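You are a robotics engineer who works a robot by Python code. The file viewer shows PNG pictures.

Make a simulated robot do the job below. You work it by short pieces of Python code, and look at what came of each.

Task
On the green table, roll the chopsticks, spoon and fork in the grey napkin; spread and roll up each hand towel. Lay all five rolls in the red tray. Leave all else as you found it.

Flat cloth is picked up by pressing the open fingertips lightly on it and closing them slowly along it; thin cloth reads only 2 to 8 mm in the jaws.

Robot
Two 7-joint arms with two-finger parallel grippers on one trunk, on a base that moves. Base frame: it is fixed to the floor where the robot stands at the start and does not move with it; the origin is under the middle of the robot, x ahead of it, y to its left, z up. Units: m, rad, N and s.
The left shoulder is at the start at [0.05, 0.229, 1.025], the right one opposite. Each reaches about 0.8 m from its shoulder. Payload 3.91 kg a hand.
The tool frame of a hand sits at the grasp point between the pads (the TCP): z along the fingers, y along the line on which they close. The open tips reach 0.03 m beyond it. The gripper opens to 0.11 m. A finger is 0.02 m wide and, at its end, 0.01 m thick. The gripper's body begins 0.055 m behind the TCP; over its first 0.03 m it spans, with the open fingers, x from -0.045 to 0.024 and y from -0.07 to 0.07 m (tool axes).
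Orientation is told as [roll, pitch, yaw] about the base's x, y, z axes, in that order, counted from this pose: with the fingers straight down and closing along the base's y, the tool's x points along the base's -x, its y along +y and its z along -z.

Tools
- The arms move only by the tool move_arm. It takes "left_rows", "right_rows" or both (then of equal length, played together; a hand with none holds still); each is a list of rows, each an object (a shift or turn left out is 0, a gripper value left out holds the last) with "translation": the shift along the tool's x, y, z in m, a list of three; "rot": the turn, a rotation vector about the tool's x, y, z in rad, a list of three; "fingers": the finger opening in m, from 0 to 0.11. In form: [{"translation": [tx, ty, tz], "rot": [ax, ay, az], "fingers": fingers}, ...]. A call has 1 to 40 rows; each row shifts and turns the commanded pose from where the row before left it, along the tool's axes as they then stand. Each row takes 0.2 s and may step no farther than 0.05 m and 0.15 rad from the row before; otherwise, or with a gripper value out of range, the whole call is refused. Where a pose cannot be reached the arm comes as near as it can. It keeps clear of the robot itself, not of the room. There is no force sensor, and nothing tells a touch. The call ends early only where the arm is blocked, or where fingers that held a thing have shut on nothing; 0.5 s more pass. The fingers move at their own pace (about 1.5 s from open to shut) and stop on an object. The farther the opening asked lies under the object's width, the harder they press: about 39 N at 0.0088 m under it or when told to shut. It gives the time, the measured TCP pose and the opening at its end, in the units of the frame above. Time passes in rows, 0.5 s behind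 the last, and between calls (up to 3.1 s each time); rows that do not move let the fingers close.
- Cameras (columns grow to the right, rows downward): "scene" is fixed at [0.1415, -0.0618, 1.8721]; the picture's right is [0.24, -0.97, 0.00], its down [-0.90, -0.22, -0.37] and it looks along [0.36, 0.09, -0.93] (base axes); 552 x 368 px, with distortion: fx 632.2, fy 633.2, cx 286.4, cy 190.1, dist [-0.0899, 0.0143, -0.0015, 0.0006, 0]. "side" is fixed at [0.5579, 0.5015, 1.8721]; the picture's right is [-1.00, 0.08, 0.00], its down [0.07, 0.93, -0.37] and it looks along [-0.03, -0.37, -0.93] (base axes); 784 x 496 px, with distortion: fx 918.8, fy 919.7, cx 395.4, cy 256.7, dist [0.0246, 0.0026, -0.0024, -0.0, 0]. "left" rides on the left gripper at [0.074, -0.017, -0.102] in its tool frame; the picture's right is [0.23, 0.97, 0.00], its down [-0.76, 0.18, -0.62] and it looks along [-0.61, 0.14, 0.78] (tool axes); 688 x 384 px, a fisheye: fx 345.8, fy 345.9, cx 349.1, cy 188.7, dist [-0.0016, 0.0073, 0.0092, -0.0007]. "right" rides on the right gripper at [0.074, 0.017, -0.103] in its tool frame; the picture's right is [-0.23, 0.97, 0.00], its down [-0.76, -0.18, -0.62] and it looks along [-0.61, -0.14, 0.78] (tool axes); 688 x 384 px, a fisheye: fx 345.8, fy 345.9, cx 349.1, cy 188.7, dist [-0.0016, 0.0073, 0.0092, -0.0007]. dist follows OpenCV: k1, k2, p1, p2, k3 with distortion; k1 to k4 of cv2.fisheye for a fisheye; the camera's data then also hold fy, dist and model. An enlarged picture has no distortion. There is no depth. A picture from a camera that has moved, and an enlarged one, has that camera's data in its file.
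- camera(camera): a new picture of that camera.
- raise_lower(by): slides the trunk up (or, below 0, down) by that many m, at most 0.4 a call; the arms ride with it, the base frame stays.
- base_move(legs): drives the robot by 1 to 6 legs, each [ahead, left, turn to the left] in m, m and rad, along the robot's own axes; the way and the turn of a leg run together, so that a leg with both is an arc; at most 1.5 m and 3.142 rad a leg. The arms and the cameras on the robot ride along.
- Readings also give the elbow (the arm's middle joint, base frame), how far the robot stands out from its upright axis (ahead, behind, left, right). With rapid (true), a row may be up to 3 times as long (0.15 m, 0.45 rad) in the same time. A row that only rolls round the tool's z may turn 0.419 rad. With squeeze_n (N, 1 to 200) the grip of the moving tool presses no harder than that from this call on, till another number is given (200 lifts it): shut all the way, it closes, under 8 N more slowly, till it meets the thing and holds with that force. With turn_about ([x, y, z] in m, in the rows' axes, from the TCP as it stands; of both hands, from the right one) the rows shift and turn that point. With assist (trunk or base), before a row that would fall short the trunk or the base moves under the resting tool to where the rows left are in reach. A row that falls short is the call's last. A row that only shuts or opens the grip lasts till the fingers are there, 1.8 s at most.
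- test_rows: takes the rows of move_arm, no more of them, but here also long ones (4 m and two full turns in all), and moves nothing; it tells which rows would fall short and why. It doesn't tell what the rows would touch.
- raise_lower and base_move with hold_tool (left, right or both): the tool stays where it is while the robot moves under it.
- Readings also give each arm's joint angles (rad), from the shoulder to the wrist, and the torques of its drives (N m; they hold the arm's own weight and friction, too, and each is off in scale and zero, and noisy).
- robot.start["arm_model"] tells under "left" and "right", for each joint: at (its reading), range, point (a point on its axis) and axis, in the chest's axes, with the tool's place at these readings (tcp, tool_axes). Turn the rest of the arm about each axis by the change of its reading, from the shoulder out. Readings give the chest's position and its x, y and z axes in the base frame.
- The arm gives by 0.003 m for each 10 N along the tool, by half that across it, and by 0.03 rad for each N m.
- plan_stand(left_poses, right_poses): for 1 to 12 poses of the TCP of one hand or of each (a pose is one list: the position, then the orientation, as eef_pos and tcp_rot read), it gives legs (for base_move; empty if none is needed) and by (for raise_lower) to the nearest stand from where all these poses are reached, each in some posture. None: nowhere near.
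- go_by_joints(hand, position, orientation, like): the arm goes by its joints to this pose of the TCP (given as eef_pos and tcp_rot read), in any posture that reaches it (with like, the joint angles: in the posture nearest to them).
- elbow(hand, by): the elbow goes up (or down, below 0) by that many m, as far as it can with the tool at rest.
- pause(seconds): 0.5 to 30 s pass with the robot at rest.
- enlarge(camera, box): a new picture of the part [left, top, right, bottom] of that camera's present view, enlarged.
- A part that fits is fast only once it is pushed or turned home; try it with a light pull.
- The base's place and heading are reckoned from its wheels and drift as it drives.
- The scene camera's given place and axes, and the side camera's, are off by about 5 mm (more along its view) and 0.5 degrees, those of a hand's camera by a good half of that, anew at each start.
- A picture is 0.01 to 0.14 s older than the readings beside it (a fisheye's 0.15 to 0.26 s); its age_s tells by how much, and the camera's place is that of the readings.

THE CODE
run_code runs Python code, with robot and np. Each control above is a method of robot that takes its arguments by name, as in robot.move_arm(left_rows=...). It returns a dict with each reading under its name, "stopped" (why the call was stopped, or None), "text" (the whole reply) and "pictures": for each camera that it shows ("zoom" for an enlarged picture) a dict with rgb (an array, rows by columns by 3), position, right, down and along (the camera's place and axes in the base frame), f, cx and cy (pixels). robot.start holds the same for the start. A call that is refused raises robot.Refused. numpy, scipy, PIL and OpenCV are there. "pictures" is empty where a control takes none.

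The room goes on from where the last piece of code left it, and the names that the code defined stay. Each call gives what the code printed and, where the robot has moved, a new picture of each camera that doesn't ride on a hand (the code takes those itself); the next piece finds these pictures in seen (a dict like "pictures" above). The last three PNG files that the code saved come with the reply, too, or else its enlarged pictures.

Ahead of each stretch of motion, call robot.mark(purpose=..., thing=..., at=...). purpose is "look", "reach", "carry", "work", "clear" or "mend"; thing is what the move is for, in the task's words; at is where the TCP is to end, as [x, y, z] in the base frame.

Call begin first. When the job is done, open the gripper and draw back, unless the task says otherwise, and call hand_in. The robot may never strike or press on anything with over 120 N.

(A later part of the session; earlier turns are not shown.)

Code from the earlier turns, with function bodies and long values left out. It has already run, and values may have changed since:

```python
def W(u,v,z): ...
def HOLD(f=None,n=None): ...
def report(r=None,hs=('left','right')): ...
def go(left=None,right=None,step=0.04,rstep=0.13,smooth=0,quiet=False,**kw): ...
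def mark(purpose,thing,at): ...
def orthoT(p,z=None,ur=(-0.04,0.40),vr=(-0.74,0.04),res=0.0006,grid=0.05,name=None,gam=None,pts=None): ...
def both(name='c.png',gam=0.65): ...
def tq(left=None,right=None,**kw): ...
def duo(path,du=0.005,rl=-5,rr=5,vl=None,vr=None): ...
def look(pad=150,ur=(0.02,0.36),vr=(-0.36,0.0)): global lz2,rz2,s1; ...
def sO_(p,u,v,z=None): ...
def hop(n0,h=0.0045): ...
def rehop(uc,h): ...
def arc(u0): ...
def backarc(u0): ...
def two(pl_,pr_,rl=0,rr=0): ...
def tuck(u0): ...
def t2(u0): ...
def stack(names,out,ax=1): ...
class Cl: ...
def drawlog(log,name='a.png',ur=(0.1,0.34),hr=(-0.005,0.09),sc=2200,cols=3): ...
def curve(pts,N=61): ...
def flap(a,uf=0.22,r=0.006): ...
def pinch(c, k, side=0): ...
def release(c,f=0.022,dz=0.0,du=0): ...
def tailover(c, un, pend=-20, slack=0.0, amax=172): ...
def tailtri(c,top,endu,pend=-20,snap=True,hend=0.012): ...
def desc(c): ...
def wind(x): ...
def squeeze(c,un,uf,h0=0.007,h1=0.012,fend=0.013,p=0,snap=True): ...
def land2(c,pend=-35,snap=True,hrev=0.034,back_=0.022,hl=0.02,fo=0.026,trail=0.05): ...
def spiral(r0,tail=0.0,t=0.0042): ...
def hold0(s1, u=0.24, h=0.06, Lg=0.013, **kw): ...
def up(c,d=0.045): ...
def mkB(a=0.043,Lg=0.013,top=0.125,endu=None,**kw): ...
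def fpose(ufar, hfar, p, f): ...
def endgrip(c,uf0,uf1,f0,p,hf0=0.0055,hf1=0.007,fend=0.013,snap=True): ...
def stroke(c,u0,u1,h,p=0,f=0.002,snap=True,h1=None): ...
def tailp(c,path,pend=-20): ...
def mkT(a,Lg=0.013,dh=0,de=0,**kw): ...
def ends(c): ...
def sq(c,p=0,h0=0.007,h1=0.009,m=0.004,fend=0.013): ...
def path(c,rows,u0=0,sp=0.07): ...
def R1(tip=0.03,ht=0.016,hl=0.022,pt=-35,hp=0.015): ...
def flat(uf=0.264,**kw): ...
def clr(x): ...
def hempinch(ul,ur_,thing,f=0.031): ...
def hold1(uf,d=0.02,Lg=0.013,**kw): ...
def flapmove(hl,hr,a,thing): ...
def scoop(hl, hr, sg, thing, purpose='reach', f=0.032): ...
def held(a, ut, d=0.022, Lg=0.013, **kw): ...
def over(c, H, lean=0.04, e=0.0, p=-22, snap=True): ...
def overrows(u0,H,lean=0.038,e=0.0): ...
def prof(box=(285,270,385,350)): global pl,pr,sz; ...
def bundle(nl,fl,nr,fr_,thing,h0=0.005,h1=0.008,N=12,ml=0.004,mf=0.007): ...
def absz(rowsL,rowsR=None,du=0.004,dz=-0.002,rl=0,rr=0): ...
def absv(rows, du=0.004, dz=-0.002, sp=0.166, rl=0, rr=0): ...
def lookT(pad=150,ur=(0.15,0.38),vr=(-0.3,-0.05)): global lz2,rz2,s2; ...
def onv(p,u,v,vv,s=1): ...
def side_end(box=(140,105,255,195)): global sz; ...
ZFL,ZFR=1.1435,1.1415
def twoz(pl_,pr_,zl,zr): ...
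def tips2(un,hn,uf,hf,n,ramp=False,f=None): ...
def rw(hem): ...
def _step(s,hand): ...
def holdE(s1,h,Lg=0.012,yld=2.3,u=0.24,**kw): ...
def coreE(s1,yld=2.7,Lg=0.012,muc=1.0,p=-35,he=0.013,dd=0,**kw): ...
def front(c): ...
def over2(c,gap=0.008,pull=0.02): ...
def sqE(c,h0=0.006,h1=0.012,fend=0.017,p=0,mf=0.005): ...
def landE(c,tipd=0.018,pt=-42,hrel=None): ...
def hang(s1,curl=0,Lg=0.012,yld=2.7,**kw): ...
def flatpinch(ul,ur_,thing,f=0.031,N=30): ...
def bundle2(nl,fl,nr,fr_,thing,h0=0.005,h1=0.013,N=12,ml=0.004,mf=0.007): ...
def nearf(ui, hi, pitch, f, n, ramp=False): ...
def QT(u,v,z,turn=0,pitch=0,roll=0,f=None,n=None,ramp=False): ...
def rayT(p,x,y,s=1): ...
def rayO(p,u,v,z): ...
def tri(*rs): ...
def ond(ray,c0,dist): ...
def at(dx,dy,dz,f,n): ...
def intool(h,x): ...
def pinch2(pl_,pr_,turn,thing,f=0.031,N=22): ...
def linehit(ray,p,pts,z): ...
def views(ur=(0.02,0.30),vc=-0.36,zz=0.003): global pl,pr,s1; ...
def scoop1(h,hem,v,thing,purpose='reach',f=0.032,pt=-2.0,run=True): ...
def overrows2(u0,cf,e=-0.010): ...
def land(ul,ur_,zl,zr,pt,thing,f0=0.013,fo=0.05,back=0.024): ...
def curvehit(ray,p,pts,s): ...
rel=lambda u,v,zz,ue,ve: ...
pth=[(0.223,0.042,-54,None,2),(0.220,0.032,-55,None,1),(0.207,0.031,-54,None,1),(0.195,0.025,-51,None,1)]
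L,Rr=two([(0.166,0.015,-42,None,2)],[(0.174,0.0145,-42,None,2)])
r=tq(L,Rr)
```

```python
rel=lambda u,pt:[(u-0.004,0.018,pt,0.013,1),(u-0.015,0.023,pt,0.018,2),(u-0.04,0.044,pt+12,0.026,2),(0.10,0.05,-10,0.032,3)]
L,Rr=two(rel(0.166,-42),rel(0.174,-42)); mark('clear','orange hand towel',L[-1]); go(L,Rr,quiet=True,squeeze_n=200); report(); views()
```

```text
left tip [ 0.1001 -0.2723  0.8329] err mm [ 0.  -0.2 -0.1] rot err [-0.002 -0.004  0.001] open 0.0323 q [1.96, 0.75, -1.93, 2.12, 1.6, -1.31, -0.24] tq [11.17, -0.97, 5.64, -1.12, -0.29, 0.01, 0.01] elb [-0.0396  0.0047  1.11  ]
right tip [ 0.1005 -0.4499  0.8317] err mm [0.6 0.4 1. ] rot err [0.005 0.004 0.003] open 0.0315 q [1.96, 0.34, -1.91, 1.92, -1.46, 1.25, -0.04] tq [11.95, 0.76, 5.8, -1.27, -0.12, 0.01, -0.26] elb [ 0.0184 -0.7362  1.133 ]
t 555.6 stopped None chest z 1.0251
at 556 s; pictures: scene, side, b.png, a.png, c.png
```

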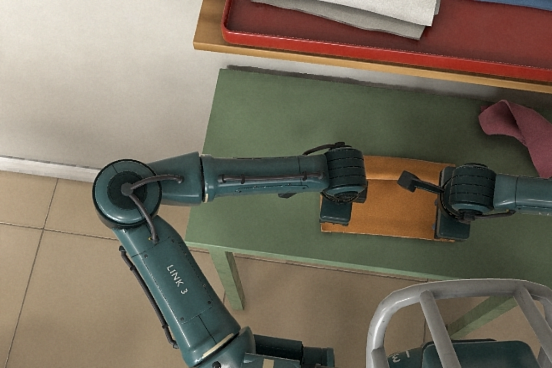

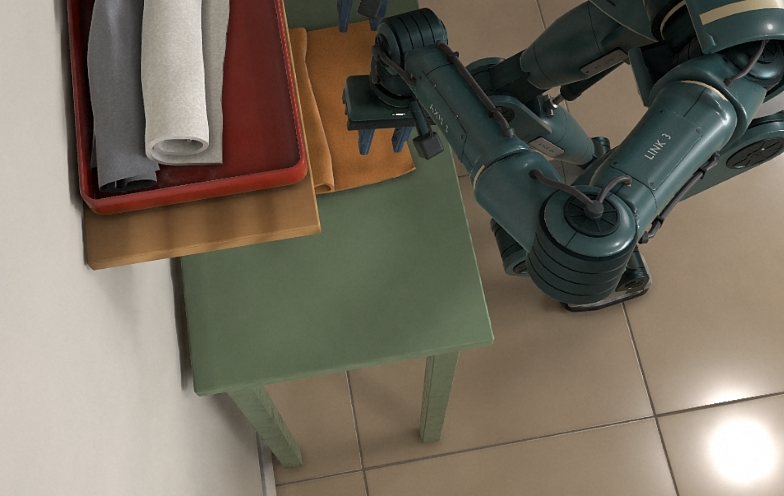

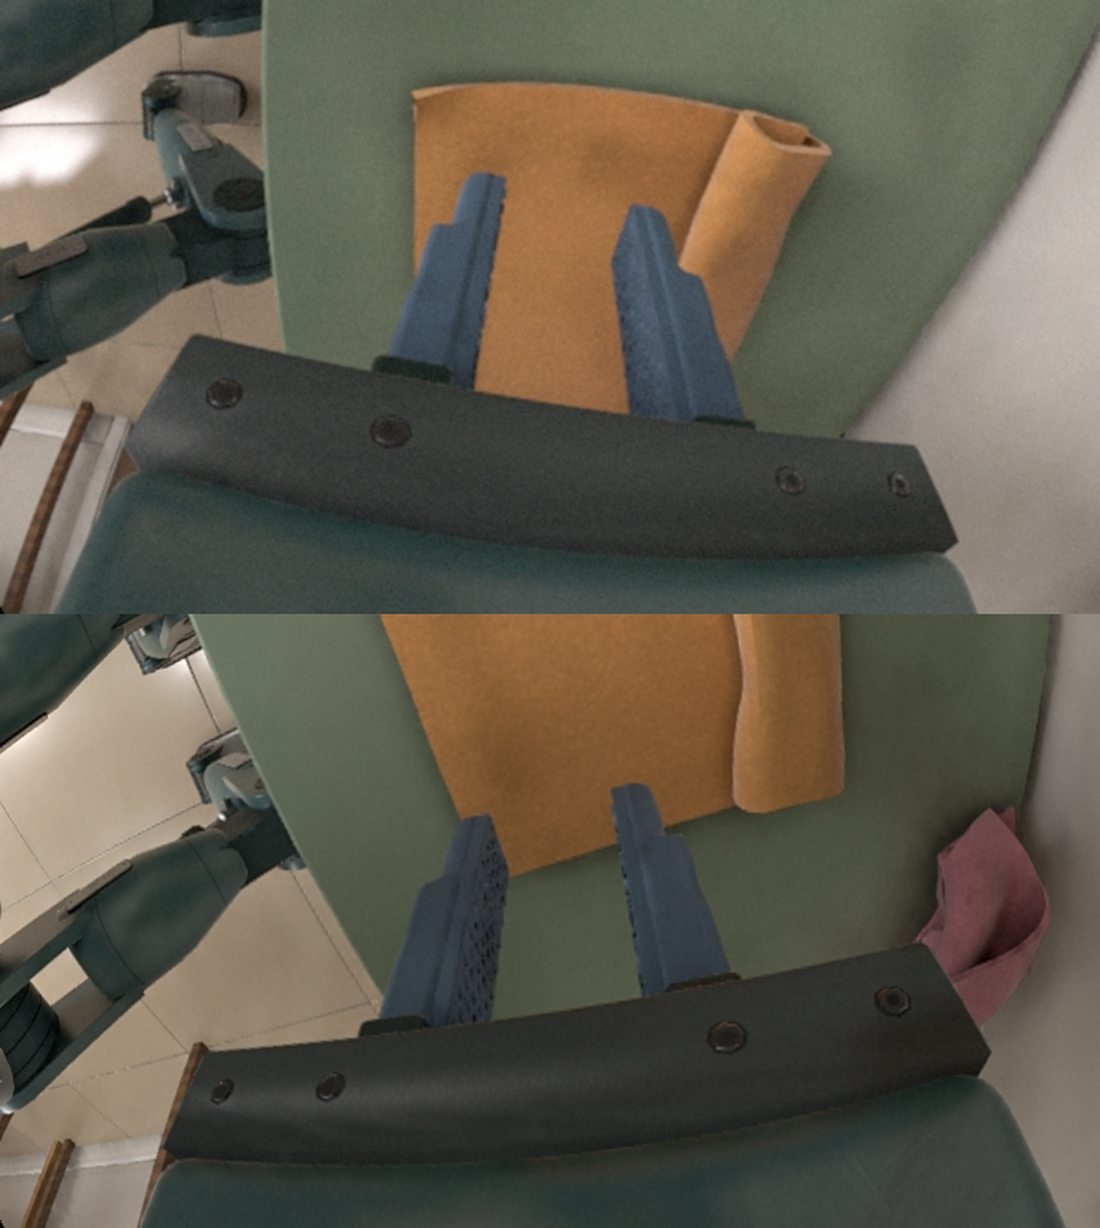

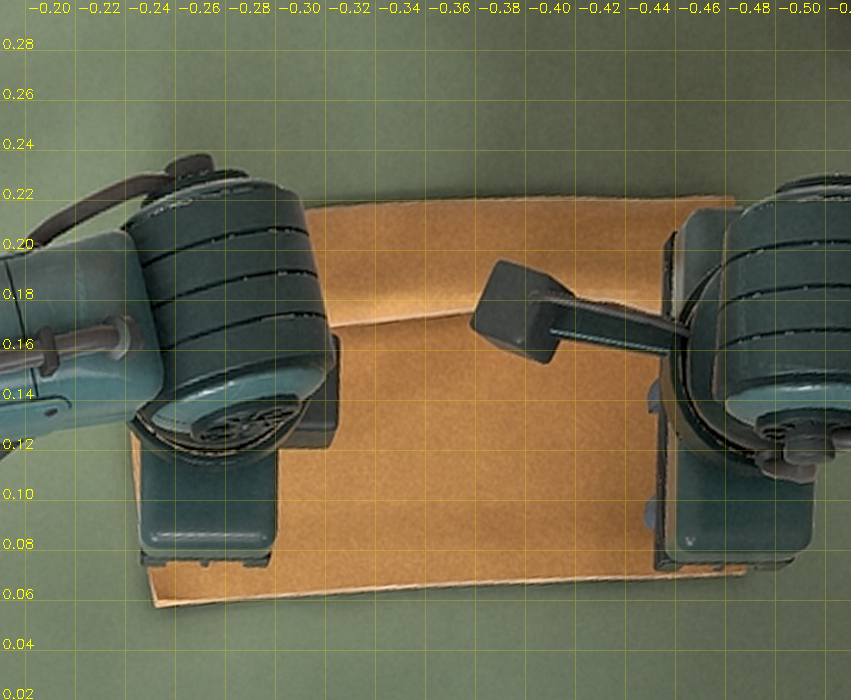

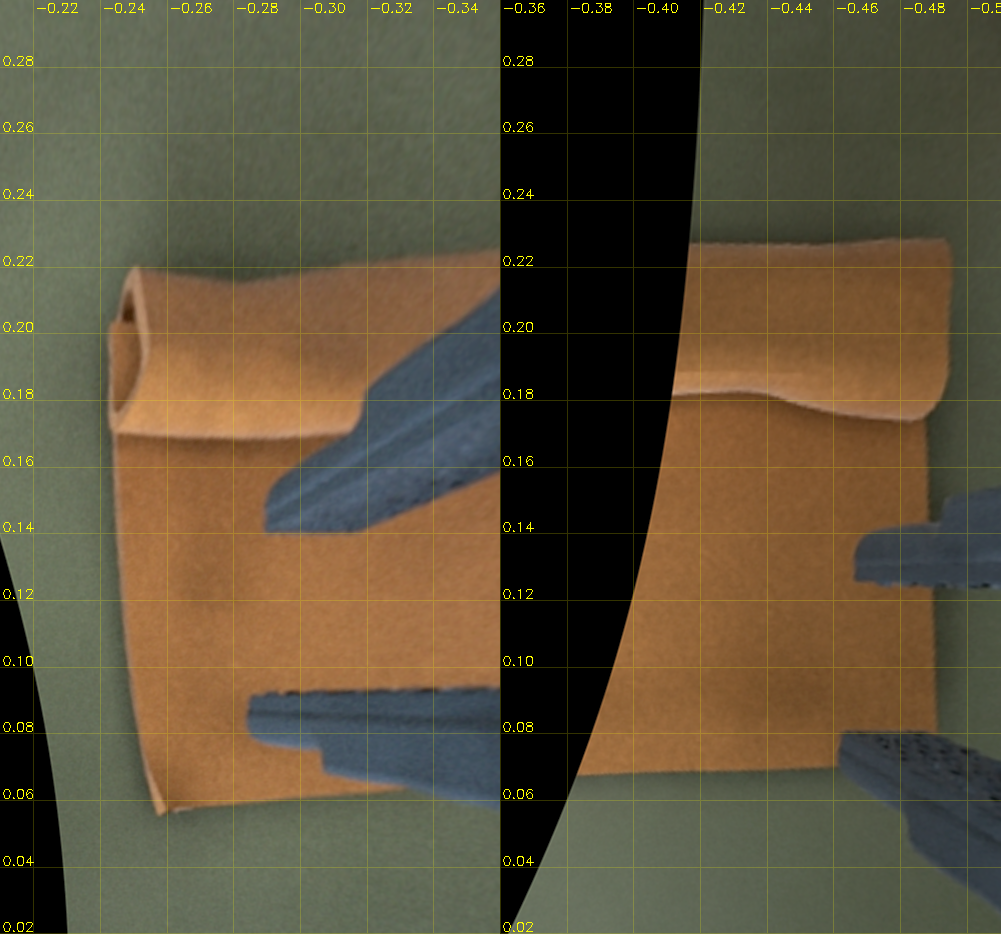

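```python
VL,VR=-0.286,-0.455
a,b=scoop1('left',0.0598,VL,''); c_,d_=scoop1('right',0.070,VR,'')
mark('reach','orange hand towel',a[-1]); go(a,c_,quiet=True,squeeze_n=200); go(b+[HOLD(0.0,1)],d_+[HOLD(0.0,1)],squeeze_n=22)
look(150,ur=(0.02,0.30),vr=(-0.53,-0.19))
```

```text
left tip [ 0.0814 -0.2867  0.7863] err mm [ 0.4 -0.7  1.9] rot err [ 0.001 -0.006  0.001] open 0.0049 q [1.86, 0.68, -1.97, 2.05, 1.66, -1.28, -0.26] tq [10.12, -0.39, 4.15, -0.59, 0.06, -0.28, -0.01] elb [-0.0185 -0.0144  1.0888]
right tip [ 0.0925 -0.4543  0.7835] err mm [1.4 0.6 1.7] rot err [ 0.003 -0.003  0.003] open 0.0046 q [1.84, 0.33, -1.94, 1.84, -1.41, 1.24, -0.13] tq [11.0, 0.94, 4.19, -0.1, -0.1, -0.15, -0.17] elb [ 0.0295 -0.7342  1.097 ]
t 558.6 stopped None chest z 1.0247
at 559 s; pictures: scene, side, a.png, b.png, c.png
```

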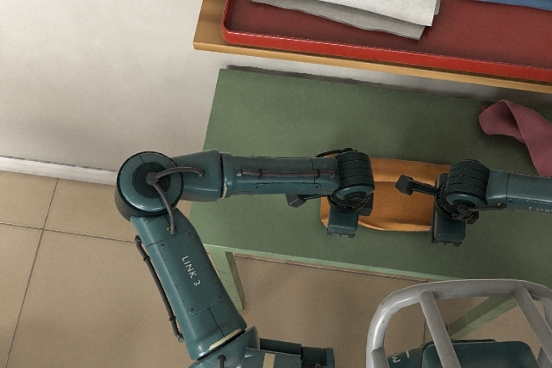

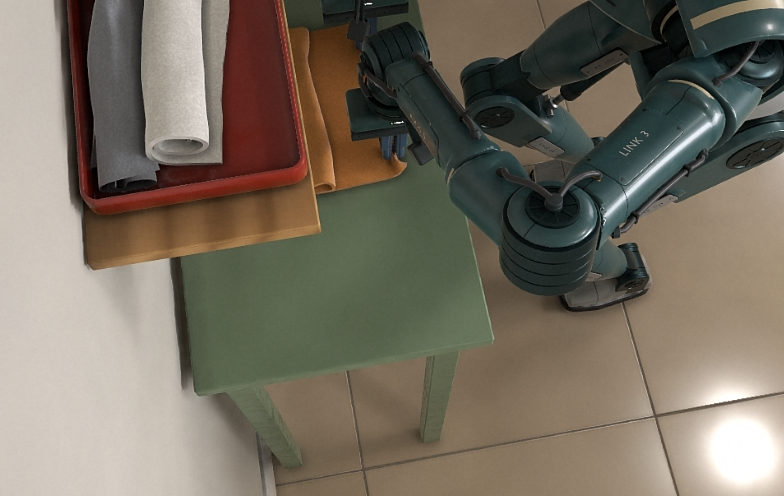

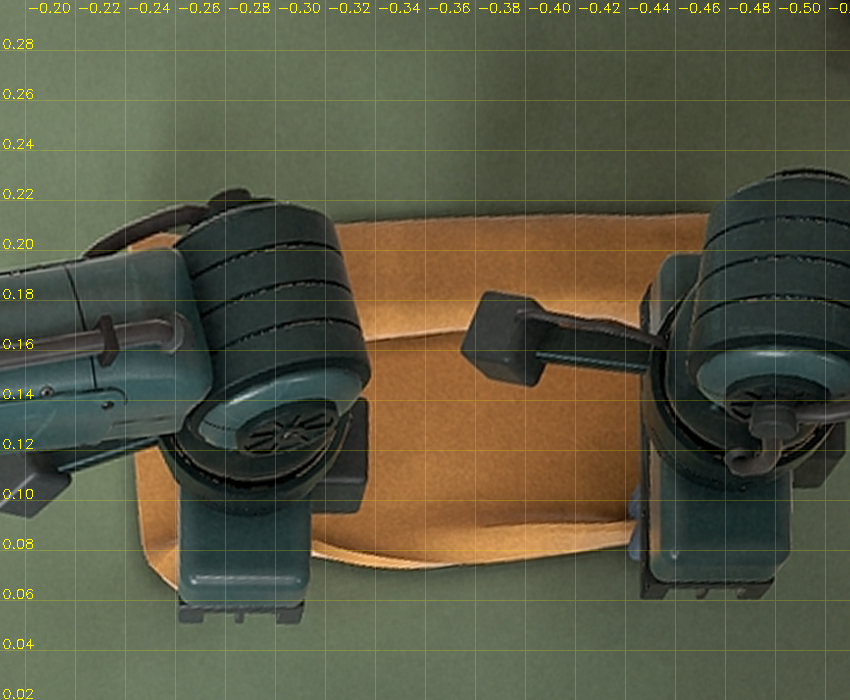

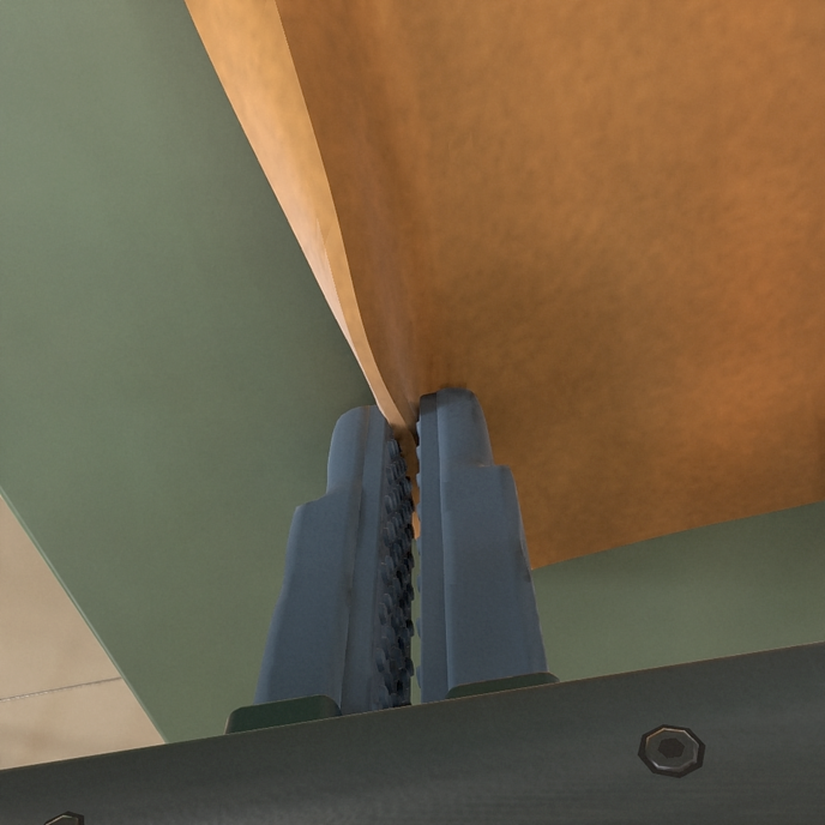

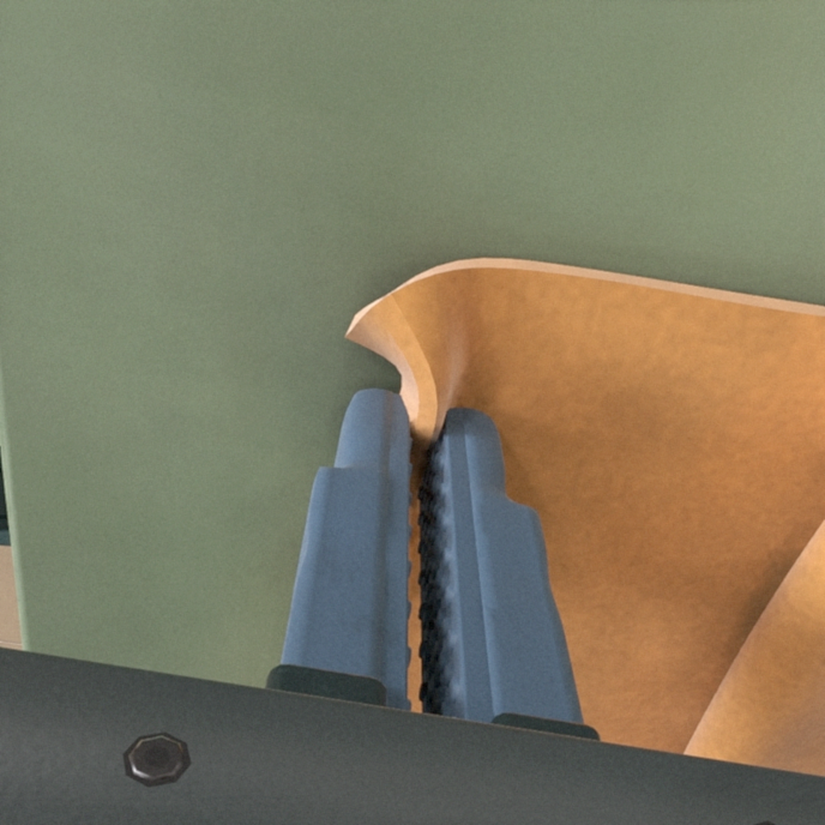

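```python
L,Rr=two(overrows2(0.081,0.161,e=-0.012),overrows2(0.0915,0.170,e=-0.012)); cl=[clr(x) for x in L+Rr]; print(cl); r=tq(L,Rr)
if 'every row' in r['text'] and min(cl)>0.008:
    mark('work','orange hand towel',Rr[-1]); go(L,Rr,quiet=True); report(); look(170,ur=(0.10,0.36),vr=(-0.54,-0.19))
```

```text
[0.099, 0.084, 0.077, 0.076, 0.069, 0.058, 0.053, 0.057, 0.093, 0.078, 0.071, 0.072, 0.066, 0.059, 0.055, 0.059]
11 every row is in reach
left tip [ 0.2292 -0.2866  0.7981] err mm [ 0.2 -0.4  0.1] rot err [-0.005 -0.001 -0.001] open 0.0044 q [1.77, 0.46, -1.91, 1.4, 1.77, -1.34, -0.69] tq [16.36, 1.03, 5.17, -1.75, -0.31, -0.4, 0.01] elb [ 0.0182 -0.0721  1.075 ]
right tip [ 0.2373 -0.4535  0.7965] err mm [0.7 1.5 0.7] rot err [ 0.002 -0.002  0.001] open 0.0044 q [1.74, 0.17, -1.9, 1.18, -1.32, 1.34, -0.6] tq [16.11, 2.77, 4.43, -1.36, -0.34, 0.3, -0.15] elb [ 0.0443 -0.6843  1.0718]
t 561.2 stopped None chest z 1.0247
at 561 s; pictures: scene, side, a.png, b.png, c.png
```

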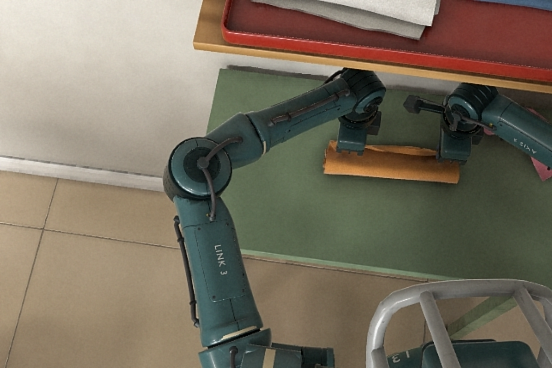

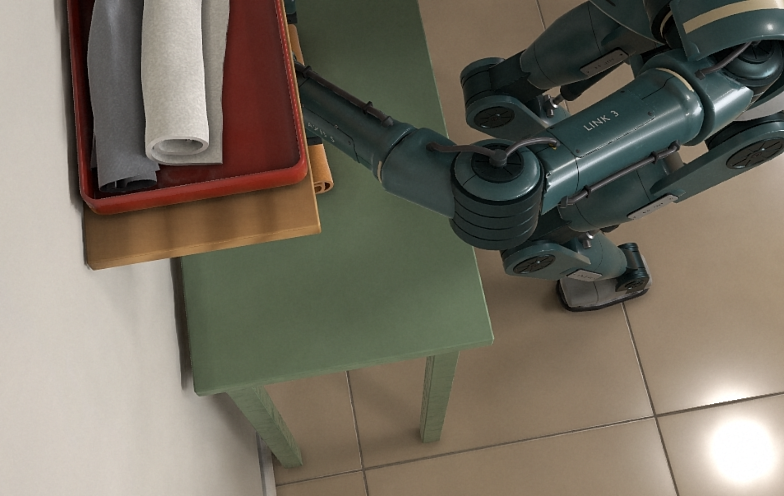

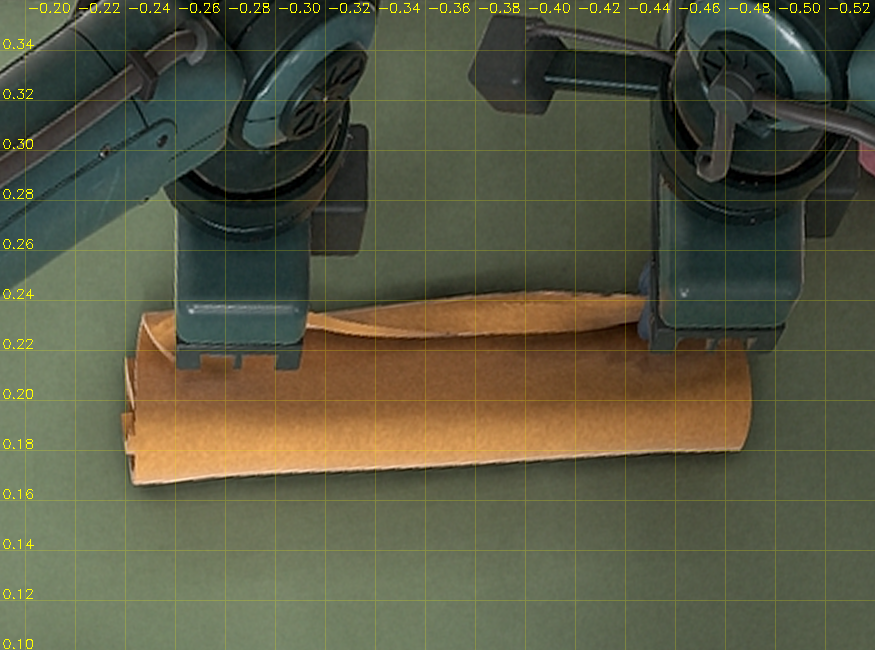

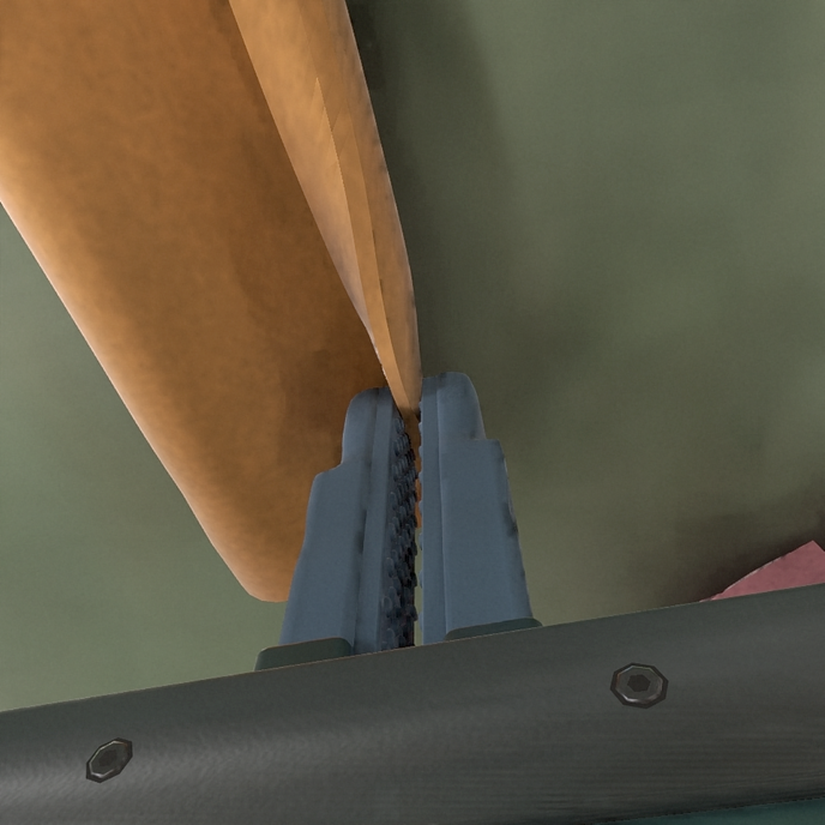

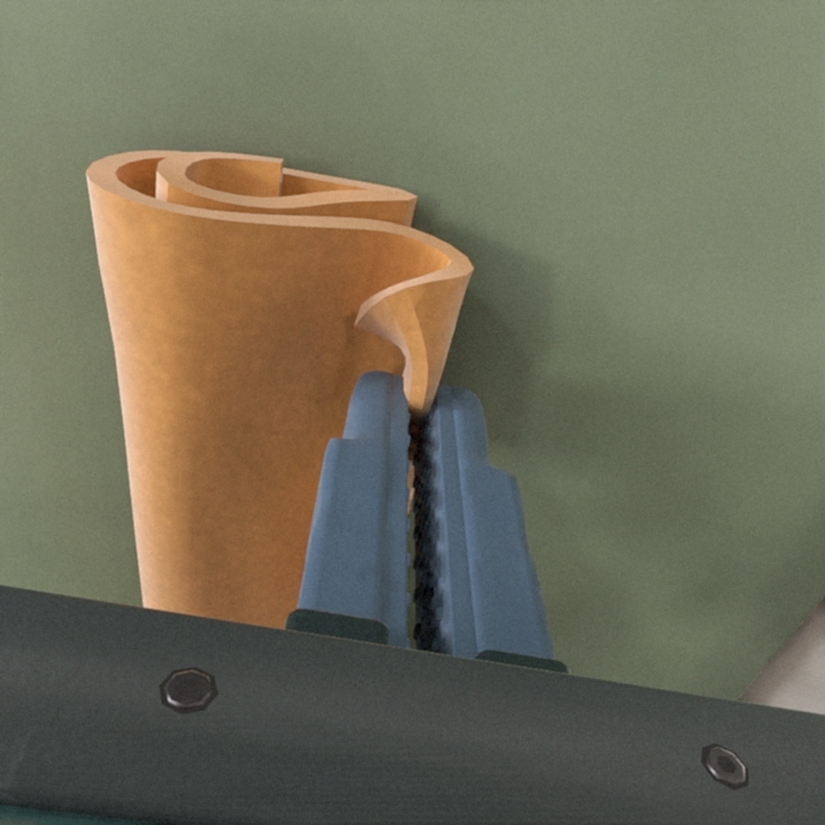

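```python
rel=lambda u:[(u+0.004,0.013,-2,0.014,2),(u+0.024,0.012,-5,0.016,2),(u+0.044,0.012,-10,0.018,1),(u+0.042,0.04,-11,0.03,1),(u-0.016,0.053,-6,0.05,2)]
L,Rr=two(rel(0.229),rel(0.236))
print([clr(x) for x in L]); r=tq(L,Rr)
if 'every row' in r['text']:
    mark('clear','orange hand towel',L[-1]); go(L,Rr,quiet=True,squeeze_n=200); report()
    views(ur=(0.12,0.36),zz=0.008)
```

```text
[0.059, 0.061, 0.063, 0.036, 0.02]
8 every row is in reach
left tip [ 0.2128 -0.2857  0.8356] err mm [-0.3  0.2 -0.4] rot err [ 0.003 -0.003  0.001] open 0.0502 q [1.87, 0.53, -1.91, 1.56, 1.74, -1.34, -0.59] tq [14.88, -0.21, 6.26, -1.68, -0.13, -0.09, -0.06] elb [ 0.004  -0.0536  1.1   ]
right tip [ 0.2209 -0.4547  0.8345] err mm [0.8 0.2 0.7] rot err [ 0.002 -0.003 -0.   ] open 0.0502 q [1.86, 0.23, -1.9, 1.36, -1.34, 1.32, -0.49] tq [14.69, 0.48, 5.78, -1.98, -0.05, 0.07, -0.22] elb [ 0.0354 -0.7035  1.104 ]
t 563.4 stopped None chest z 1.0246
at 563 s; pictures: scene, side, b.png, a.png, c.png
```

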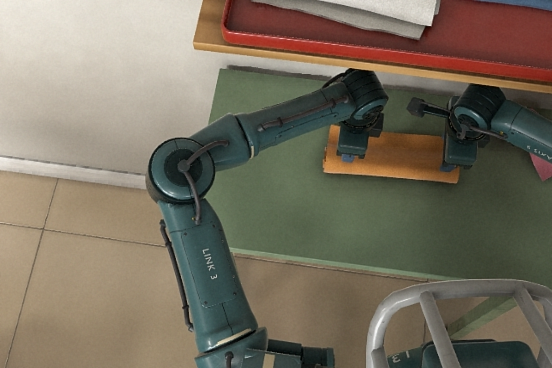

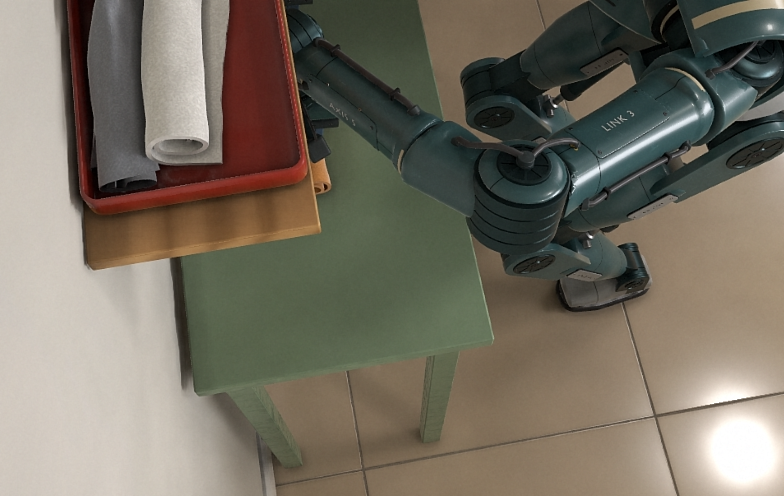

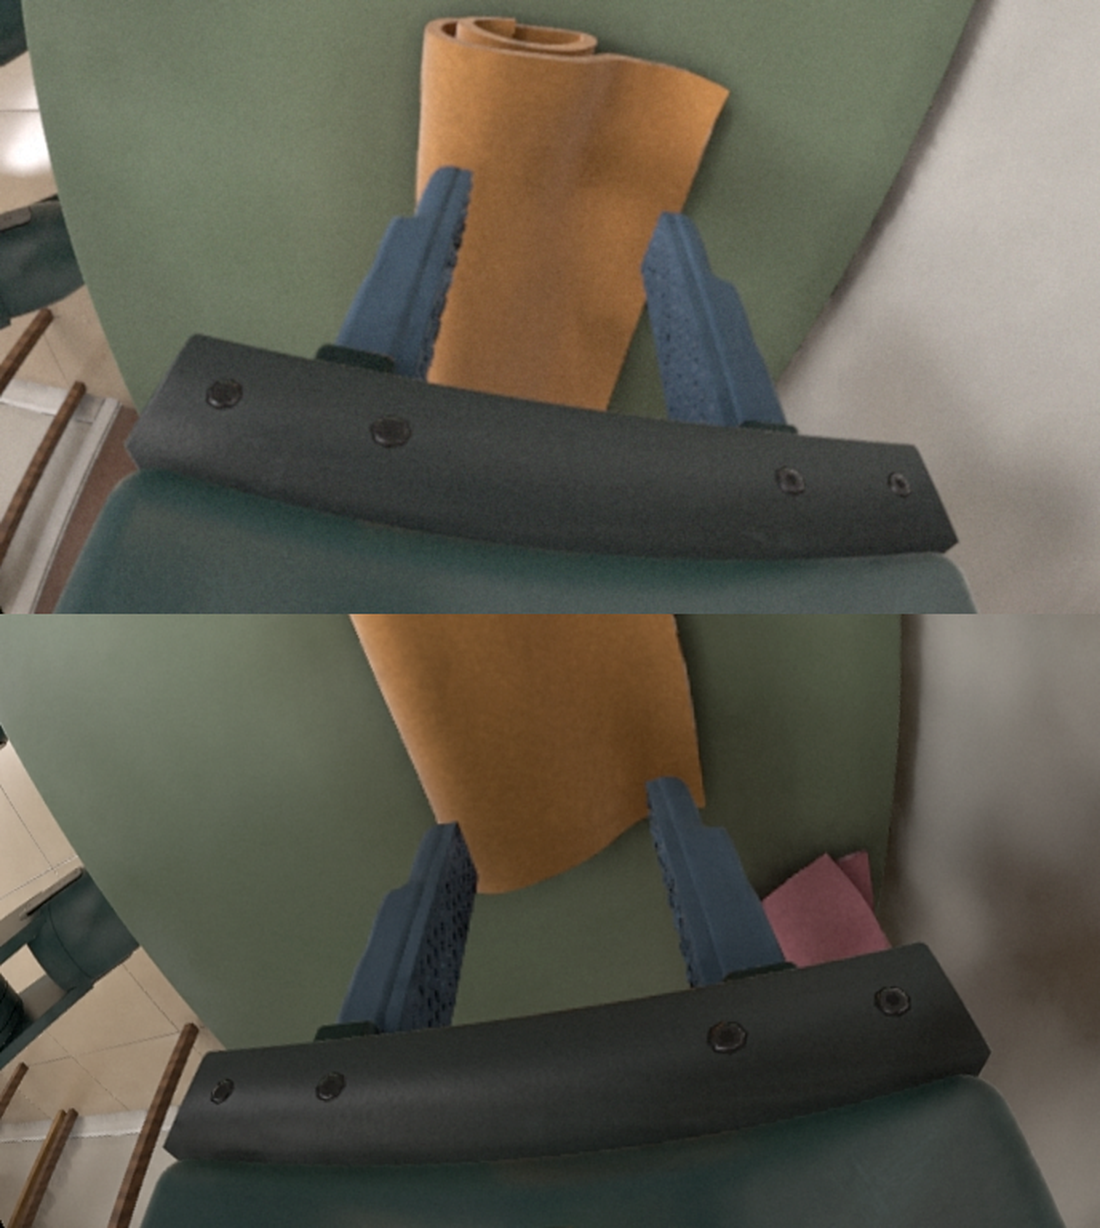

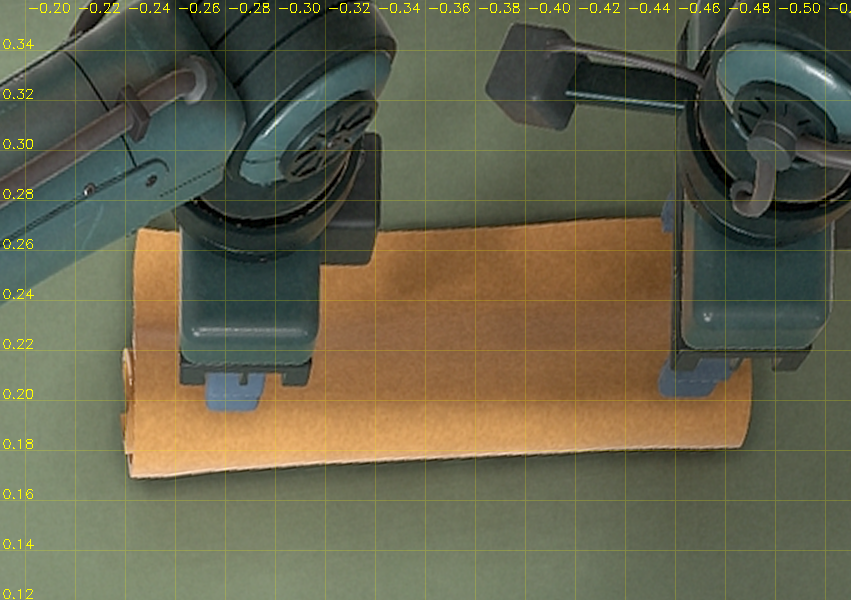

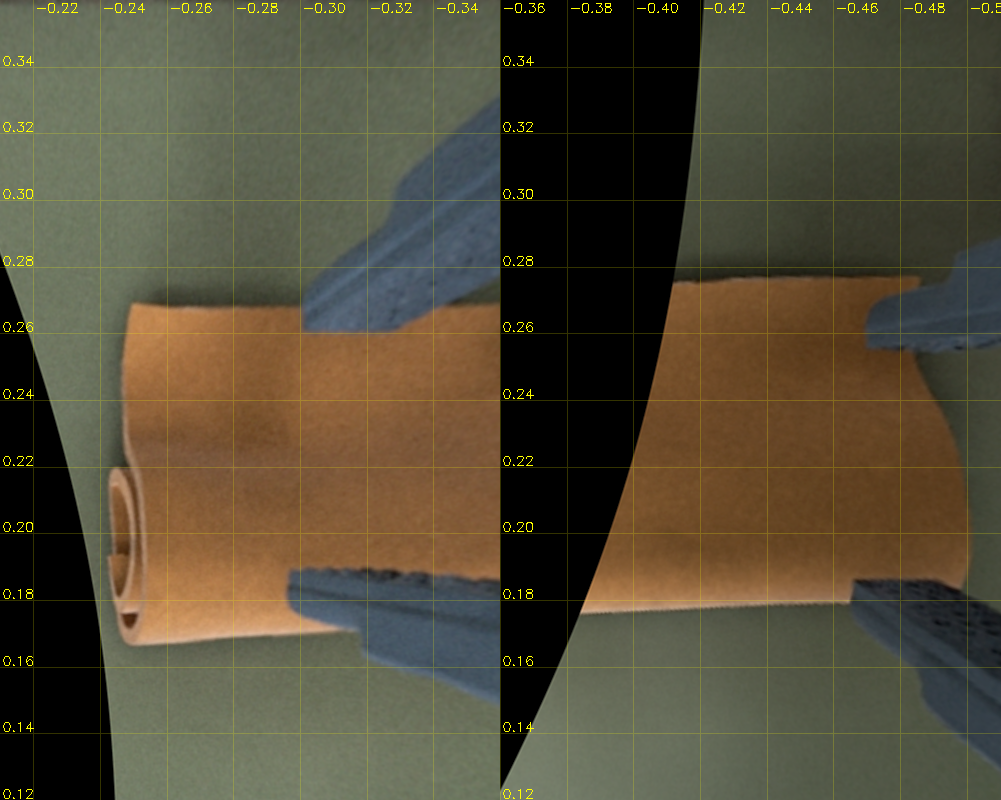

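```python
import linecache
ks=[k for k in linecache.cache.keys() if not k.endswith('.py')]
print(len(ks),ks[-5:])
hits=[]
for k in ks:
    e=linecache.cache[k]
    if len(e)>=3:
        src=''.join(e[2])
        if 'bundle2(' in src or 'land(' in src: hits.append((k,src))
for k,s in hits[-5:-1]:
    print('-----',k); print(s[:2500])
```

```text
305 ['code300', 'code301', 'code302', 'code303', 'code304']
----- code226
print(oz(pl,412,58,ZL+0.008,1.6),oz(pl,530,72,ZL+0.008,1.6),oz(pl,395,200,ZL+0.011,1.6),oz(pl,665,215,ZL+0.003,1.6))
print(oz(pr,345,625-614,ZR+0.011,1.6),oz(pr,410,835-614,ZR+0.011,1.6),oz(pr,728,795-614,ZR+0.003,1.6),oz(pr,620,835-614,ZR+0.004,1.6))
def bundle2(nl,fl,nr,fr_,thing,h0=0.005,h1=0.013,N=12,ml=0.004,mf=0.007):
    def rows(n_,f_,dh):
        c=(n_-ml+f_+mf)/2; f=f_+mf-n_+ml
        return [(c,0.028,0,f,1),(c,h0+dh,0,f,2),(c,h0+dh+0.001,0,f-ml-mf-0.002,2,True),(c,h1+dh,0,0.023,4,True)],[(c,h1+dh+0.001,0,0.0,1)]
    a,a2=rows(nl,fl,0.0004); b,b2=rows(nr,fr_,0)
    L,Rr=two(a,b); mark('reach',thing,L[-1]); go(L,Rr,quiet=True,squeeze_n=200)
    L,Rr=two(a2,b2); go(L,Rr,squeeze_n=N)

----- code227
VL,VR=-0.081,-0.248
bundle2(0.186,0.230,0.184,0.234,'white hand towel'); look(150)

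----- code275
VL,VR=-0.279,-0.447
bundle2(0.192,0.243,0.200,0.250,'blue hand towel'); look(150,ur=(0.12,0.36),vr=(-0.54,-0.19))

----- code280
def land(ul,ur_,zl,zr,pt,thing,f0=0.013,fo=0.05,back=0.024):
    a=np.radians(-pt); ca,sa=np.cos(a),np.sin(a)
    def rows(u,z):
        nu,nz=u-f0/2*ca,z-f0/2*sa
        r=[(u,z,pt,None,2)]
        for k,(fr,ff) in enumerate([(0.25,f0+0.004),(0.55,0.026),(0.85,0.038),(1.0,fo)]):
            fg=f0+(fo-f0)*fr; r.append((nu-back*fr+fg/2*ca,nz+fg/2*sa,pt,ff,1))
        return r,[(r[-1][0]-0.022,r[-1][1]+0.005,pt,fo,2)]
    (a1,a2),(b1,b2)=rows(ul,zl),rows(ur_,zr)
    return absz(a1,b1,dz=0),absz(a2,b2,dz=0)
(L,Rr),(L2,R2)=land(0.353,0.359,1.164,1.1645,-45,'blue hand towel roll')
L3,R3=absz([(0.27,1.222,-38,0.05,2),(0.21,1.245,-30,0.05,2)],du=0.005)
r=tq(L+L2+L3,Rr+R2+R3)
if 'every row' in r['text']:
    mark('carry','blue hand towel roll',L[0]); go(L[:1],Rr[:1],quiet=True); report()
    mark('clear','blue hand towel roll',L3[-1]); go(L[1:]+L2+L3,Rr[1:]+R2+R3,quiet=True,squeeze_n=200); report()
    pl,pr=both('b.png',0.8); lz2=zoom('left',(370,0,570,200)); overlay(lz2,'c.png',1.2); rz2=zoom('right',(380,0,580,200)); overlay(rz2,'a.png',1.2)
at 563 s; pictures: none, as the robot has not moved
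```

```python
VL,VR=-0.284,-0.452
bundle2(0.170,0.221,0.180,0.230,'orange hand towel'); look(150,ur=(0.12,0.36),vr=(-0.54,-0.19))
```

```text
left tip [ 0.1967 -0.2844  0.7965] err mm [-0.4 -0.4 -0.9] rot err [ 0.    -0.002  0.001] open 0.0211 q [1.8, 0.52, -1.93, 1.53, 1.78, -1.34, -0.62] tq [14.93, -0.28, 5.98, -1.48, -0.12, -0.14, -0.04] elb [ 0.0104 -0.0571  1.0811]
right tip [ 0.2075 -0.4514  0.7955] err mm [0.9 0.5 0.7] rot err [ 0.004 -0.004 -0.   ] open 0.0181 q [1.77, 0.2, -1.91, 1.31, -1.3, 1.34, -0.53] tq [15.82, 1.8, 5.73, -0.78, -0.15, -0.02, -0.21] elb [ 0.0423 -0.695   1.0779]
t 572.0 stopped None chest z 1.0243
at 572 s; pictures: scene, side, a.png, b.png, c.png
```

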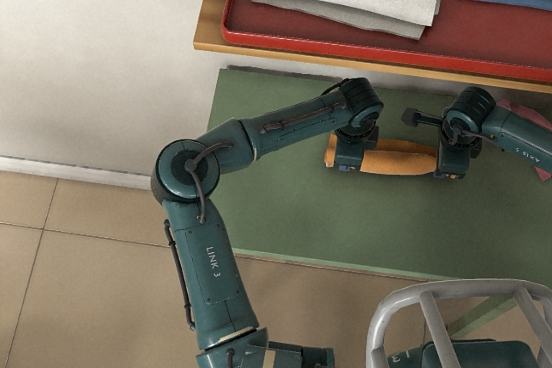

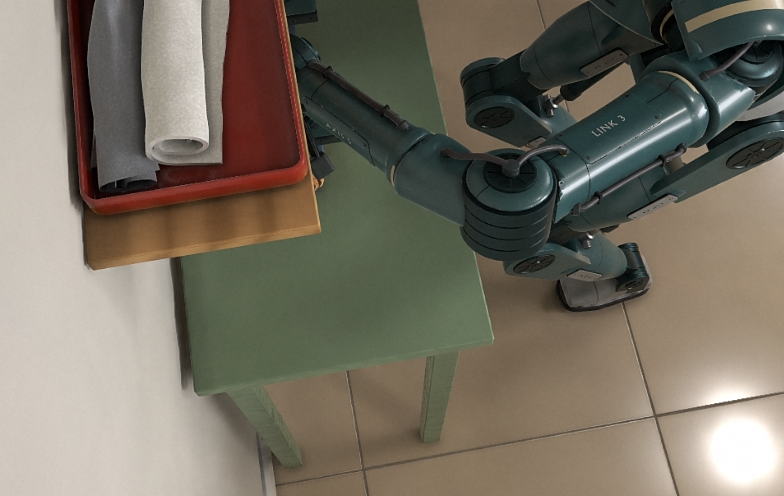

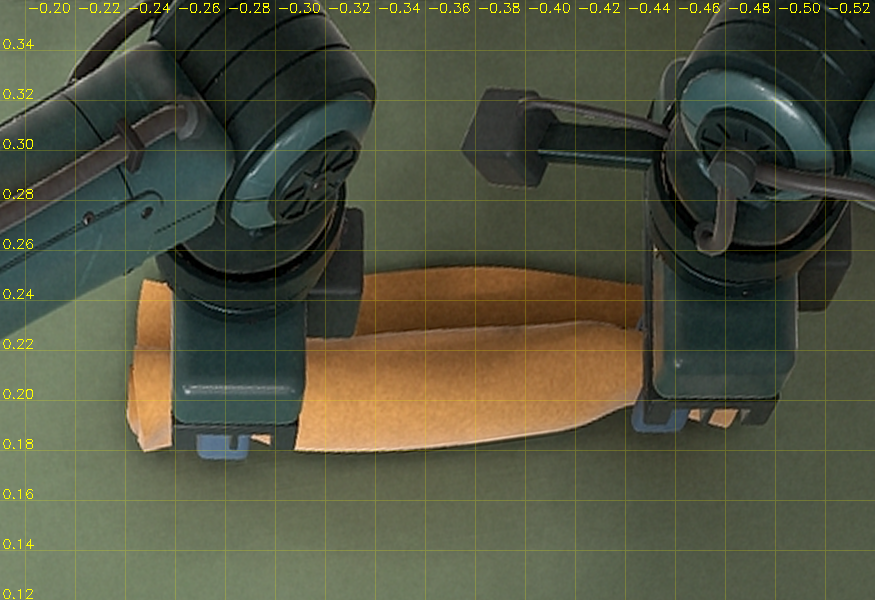

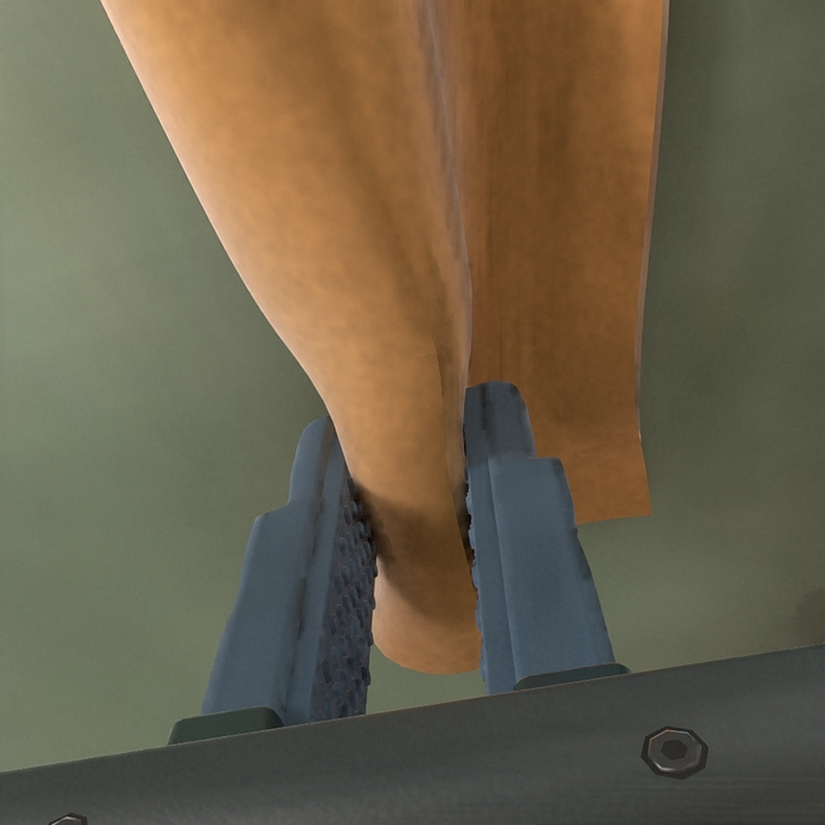

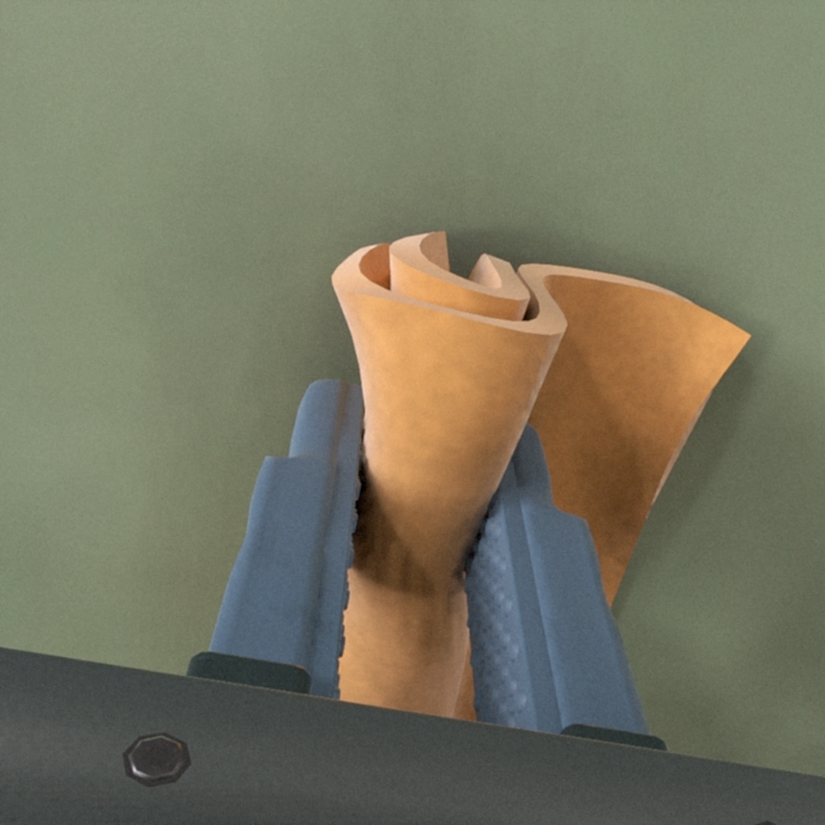

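```python
rows=[(0.188,-0.285,0.82,-3,None,1),(0.155,-0.294,0.865,-10,None,2),(0.105,-0.325,0.945,-18,None,3),(0.088,-0.37,1.06,-25,None,3),(0.098,-0.41,1.17,-25,None,3),(0.128,-0.427,1.232,-26,None,2)]
L,Rr=absv(rows,du=0.006,sp=0.168); cl=[clr(x) for x in L+Rr]; print(cl); r=tq(L,Rr)
if 'every row' in r['text'] and min(cl)>0.008:
    mark('carry','orange hand towel roll',W(0.29,-0.43,1.17)); go(L,Rr,quiet=True); report()
    pl,pr=both('b.png',0.8)
    a=orthoT(pr,ZFR,(0.16,0.41),(-0.70,-0.45),0.0003,0.02,name='a.png',gam=0.8); b=orthoT(pl,ZFL+0.008,(0.16,0.41),(-0.52,-0.27),0.0003,0.02,name='c.png',gam=0.8)
```

```text
[0.036, 0.034, 0.104, 0.146, 0.136, 0.109, 0.037, 0.03, 0.098, 0.14, 0.13, 0.103]
14 every row is in reach
left tip [ 0.1275 -0.427   1.2313] err mm [-0.5 -0.1 -0.7] rot err [ 0.005  0.    -0.002] open 0.0181 q [2.51, 0.06, -1.56, 1.02, 1.97, -1.85, -0.56] tq [11.02, 3.85, 3.28, -3.39, -0.5, 0.16, 0.0] elb [-0.0788 -0.1945  1.2751]
right tip [ 0.1347 -0.5949  1.2305] err mm [ 0.8 -0.   0.5] rot err [0.005 0.002 0.001] open 0.0161 q [2.54, 0.54, -1.63, 1.32, -1.18, 1.87, -0.74] tq [9.91, -0.31, 3.32, -2.56, -0.55, -0.39, -0.17] elb [-0.1028 -0.7939  1.251 ]
t 575.3 stopped None chest z 1.0244
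at 575 s; pictures: scene, side, b.png, a.png, c.png
```

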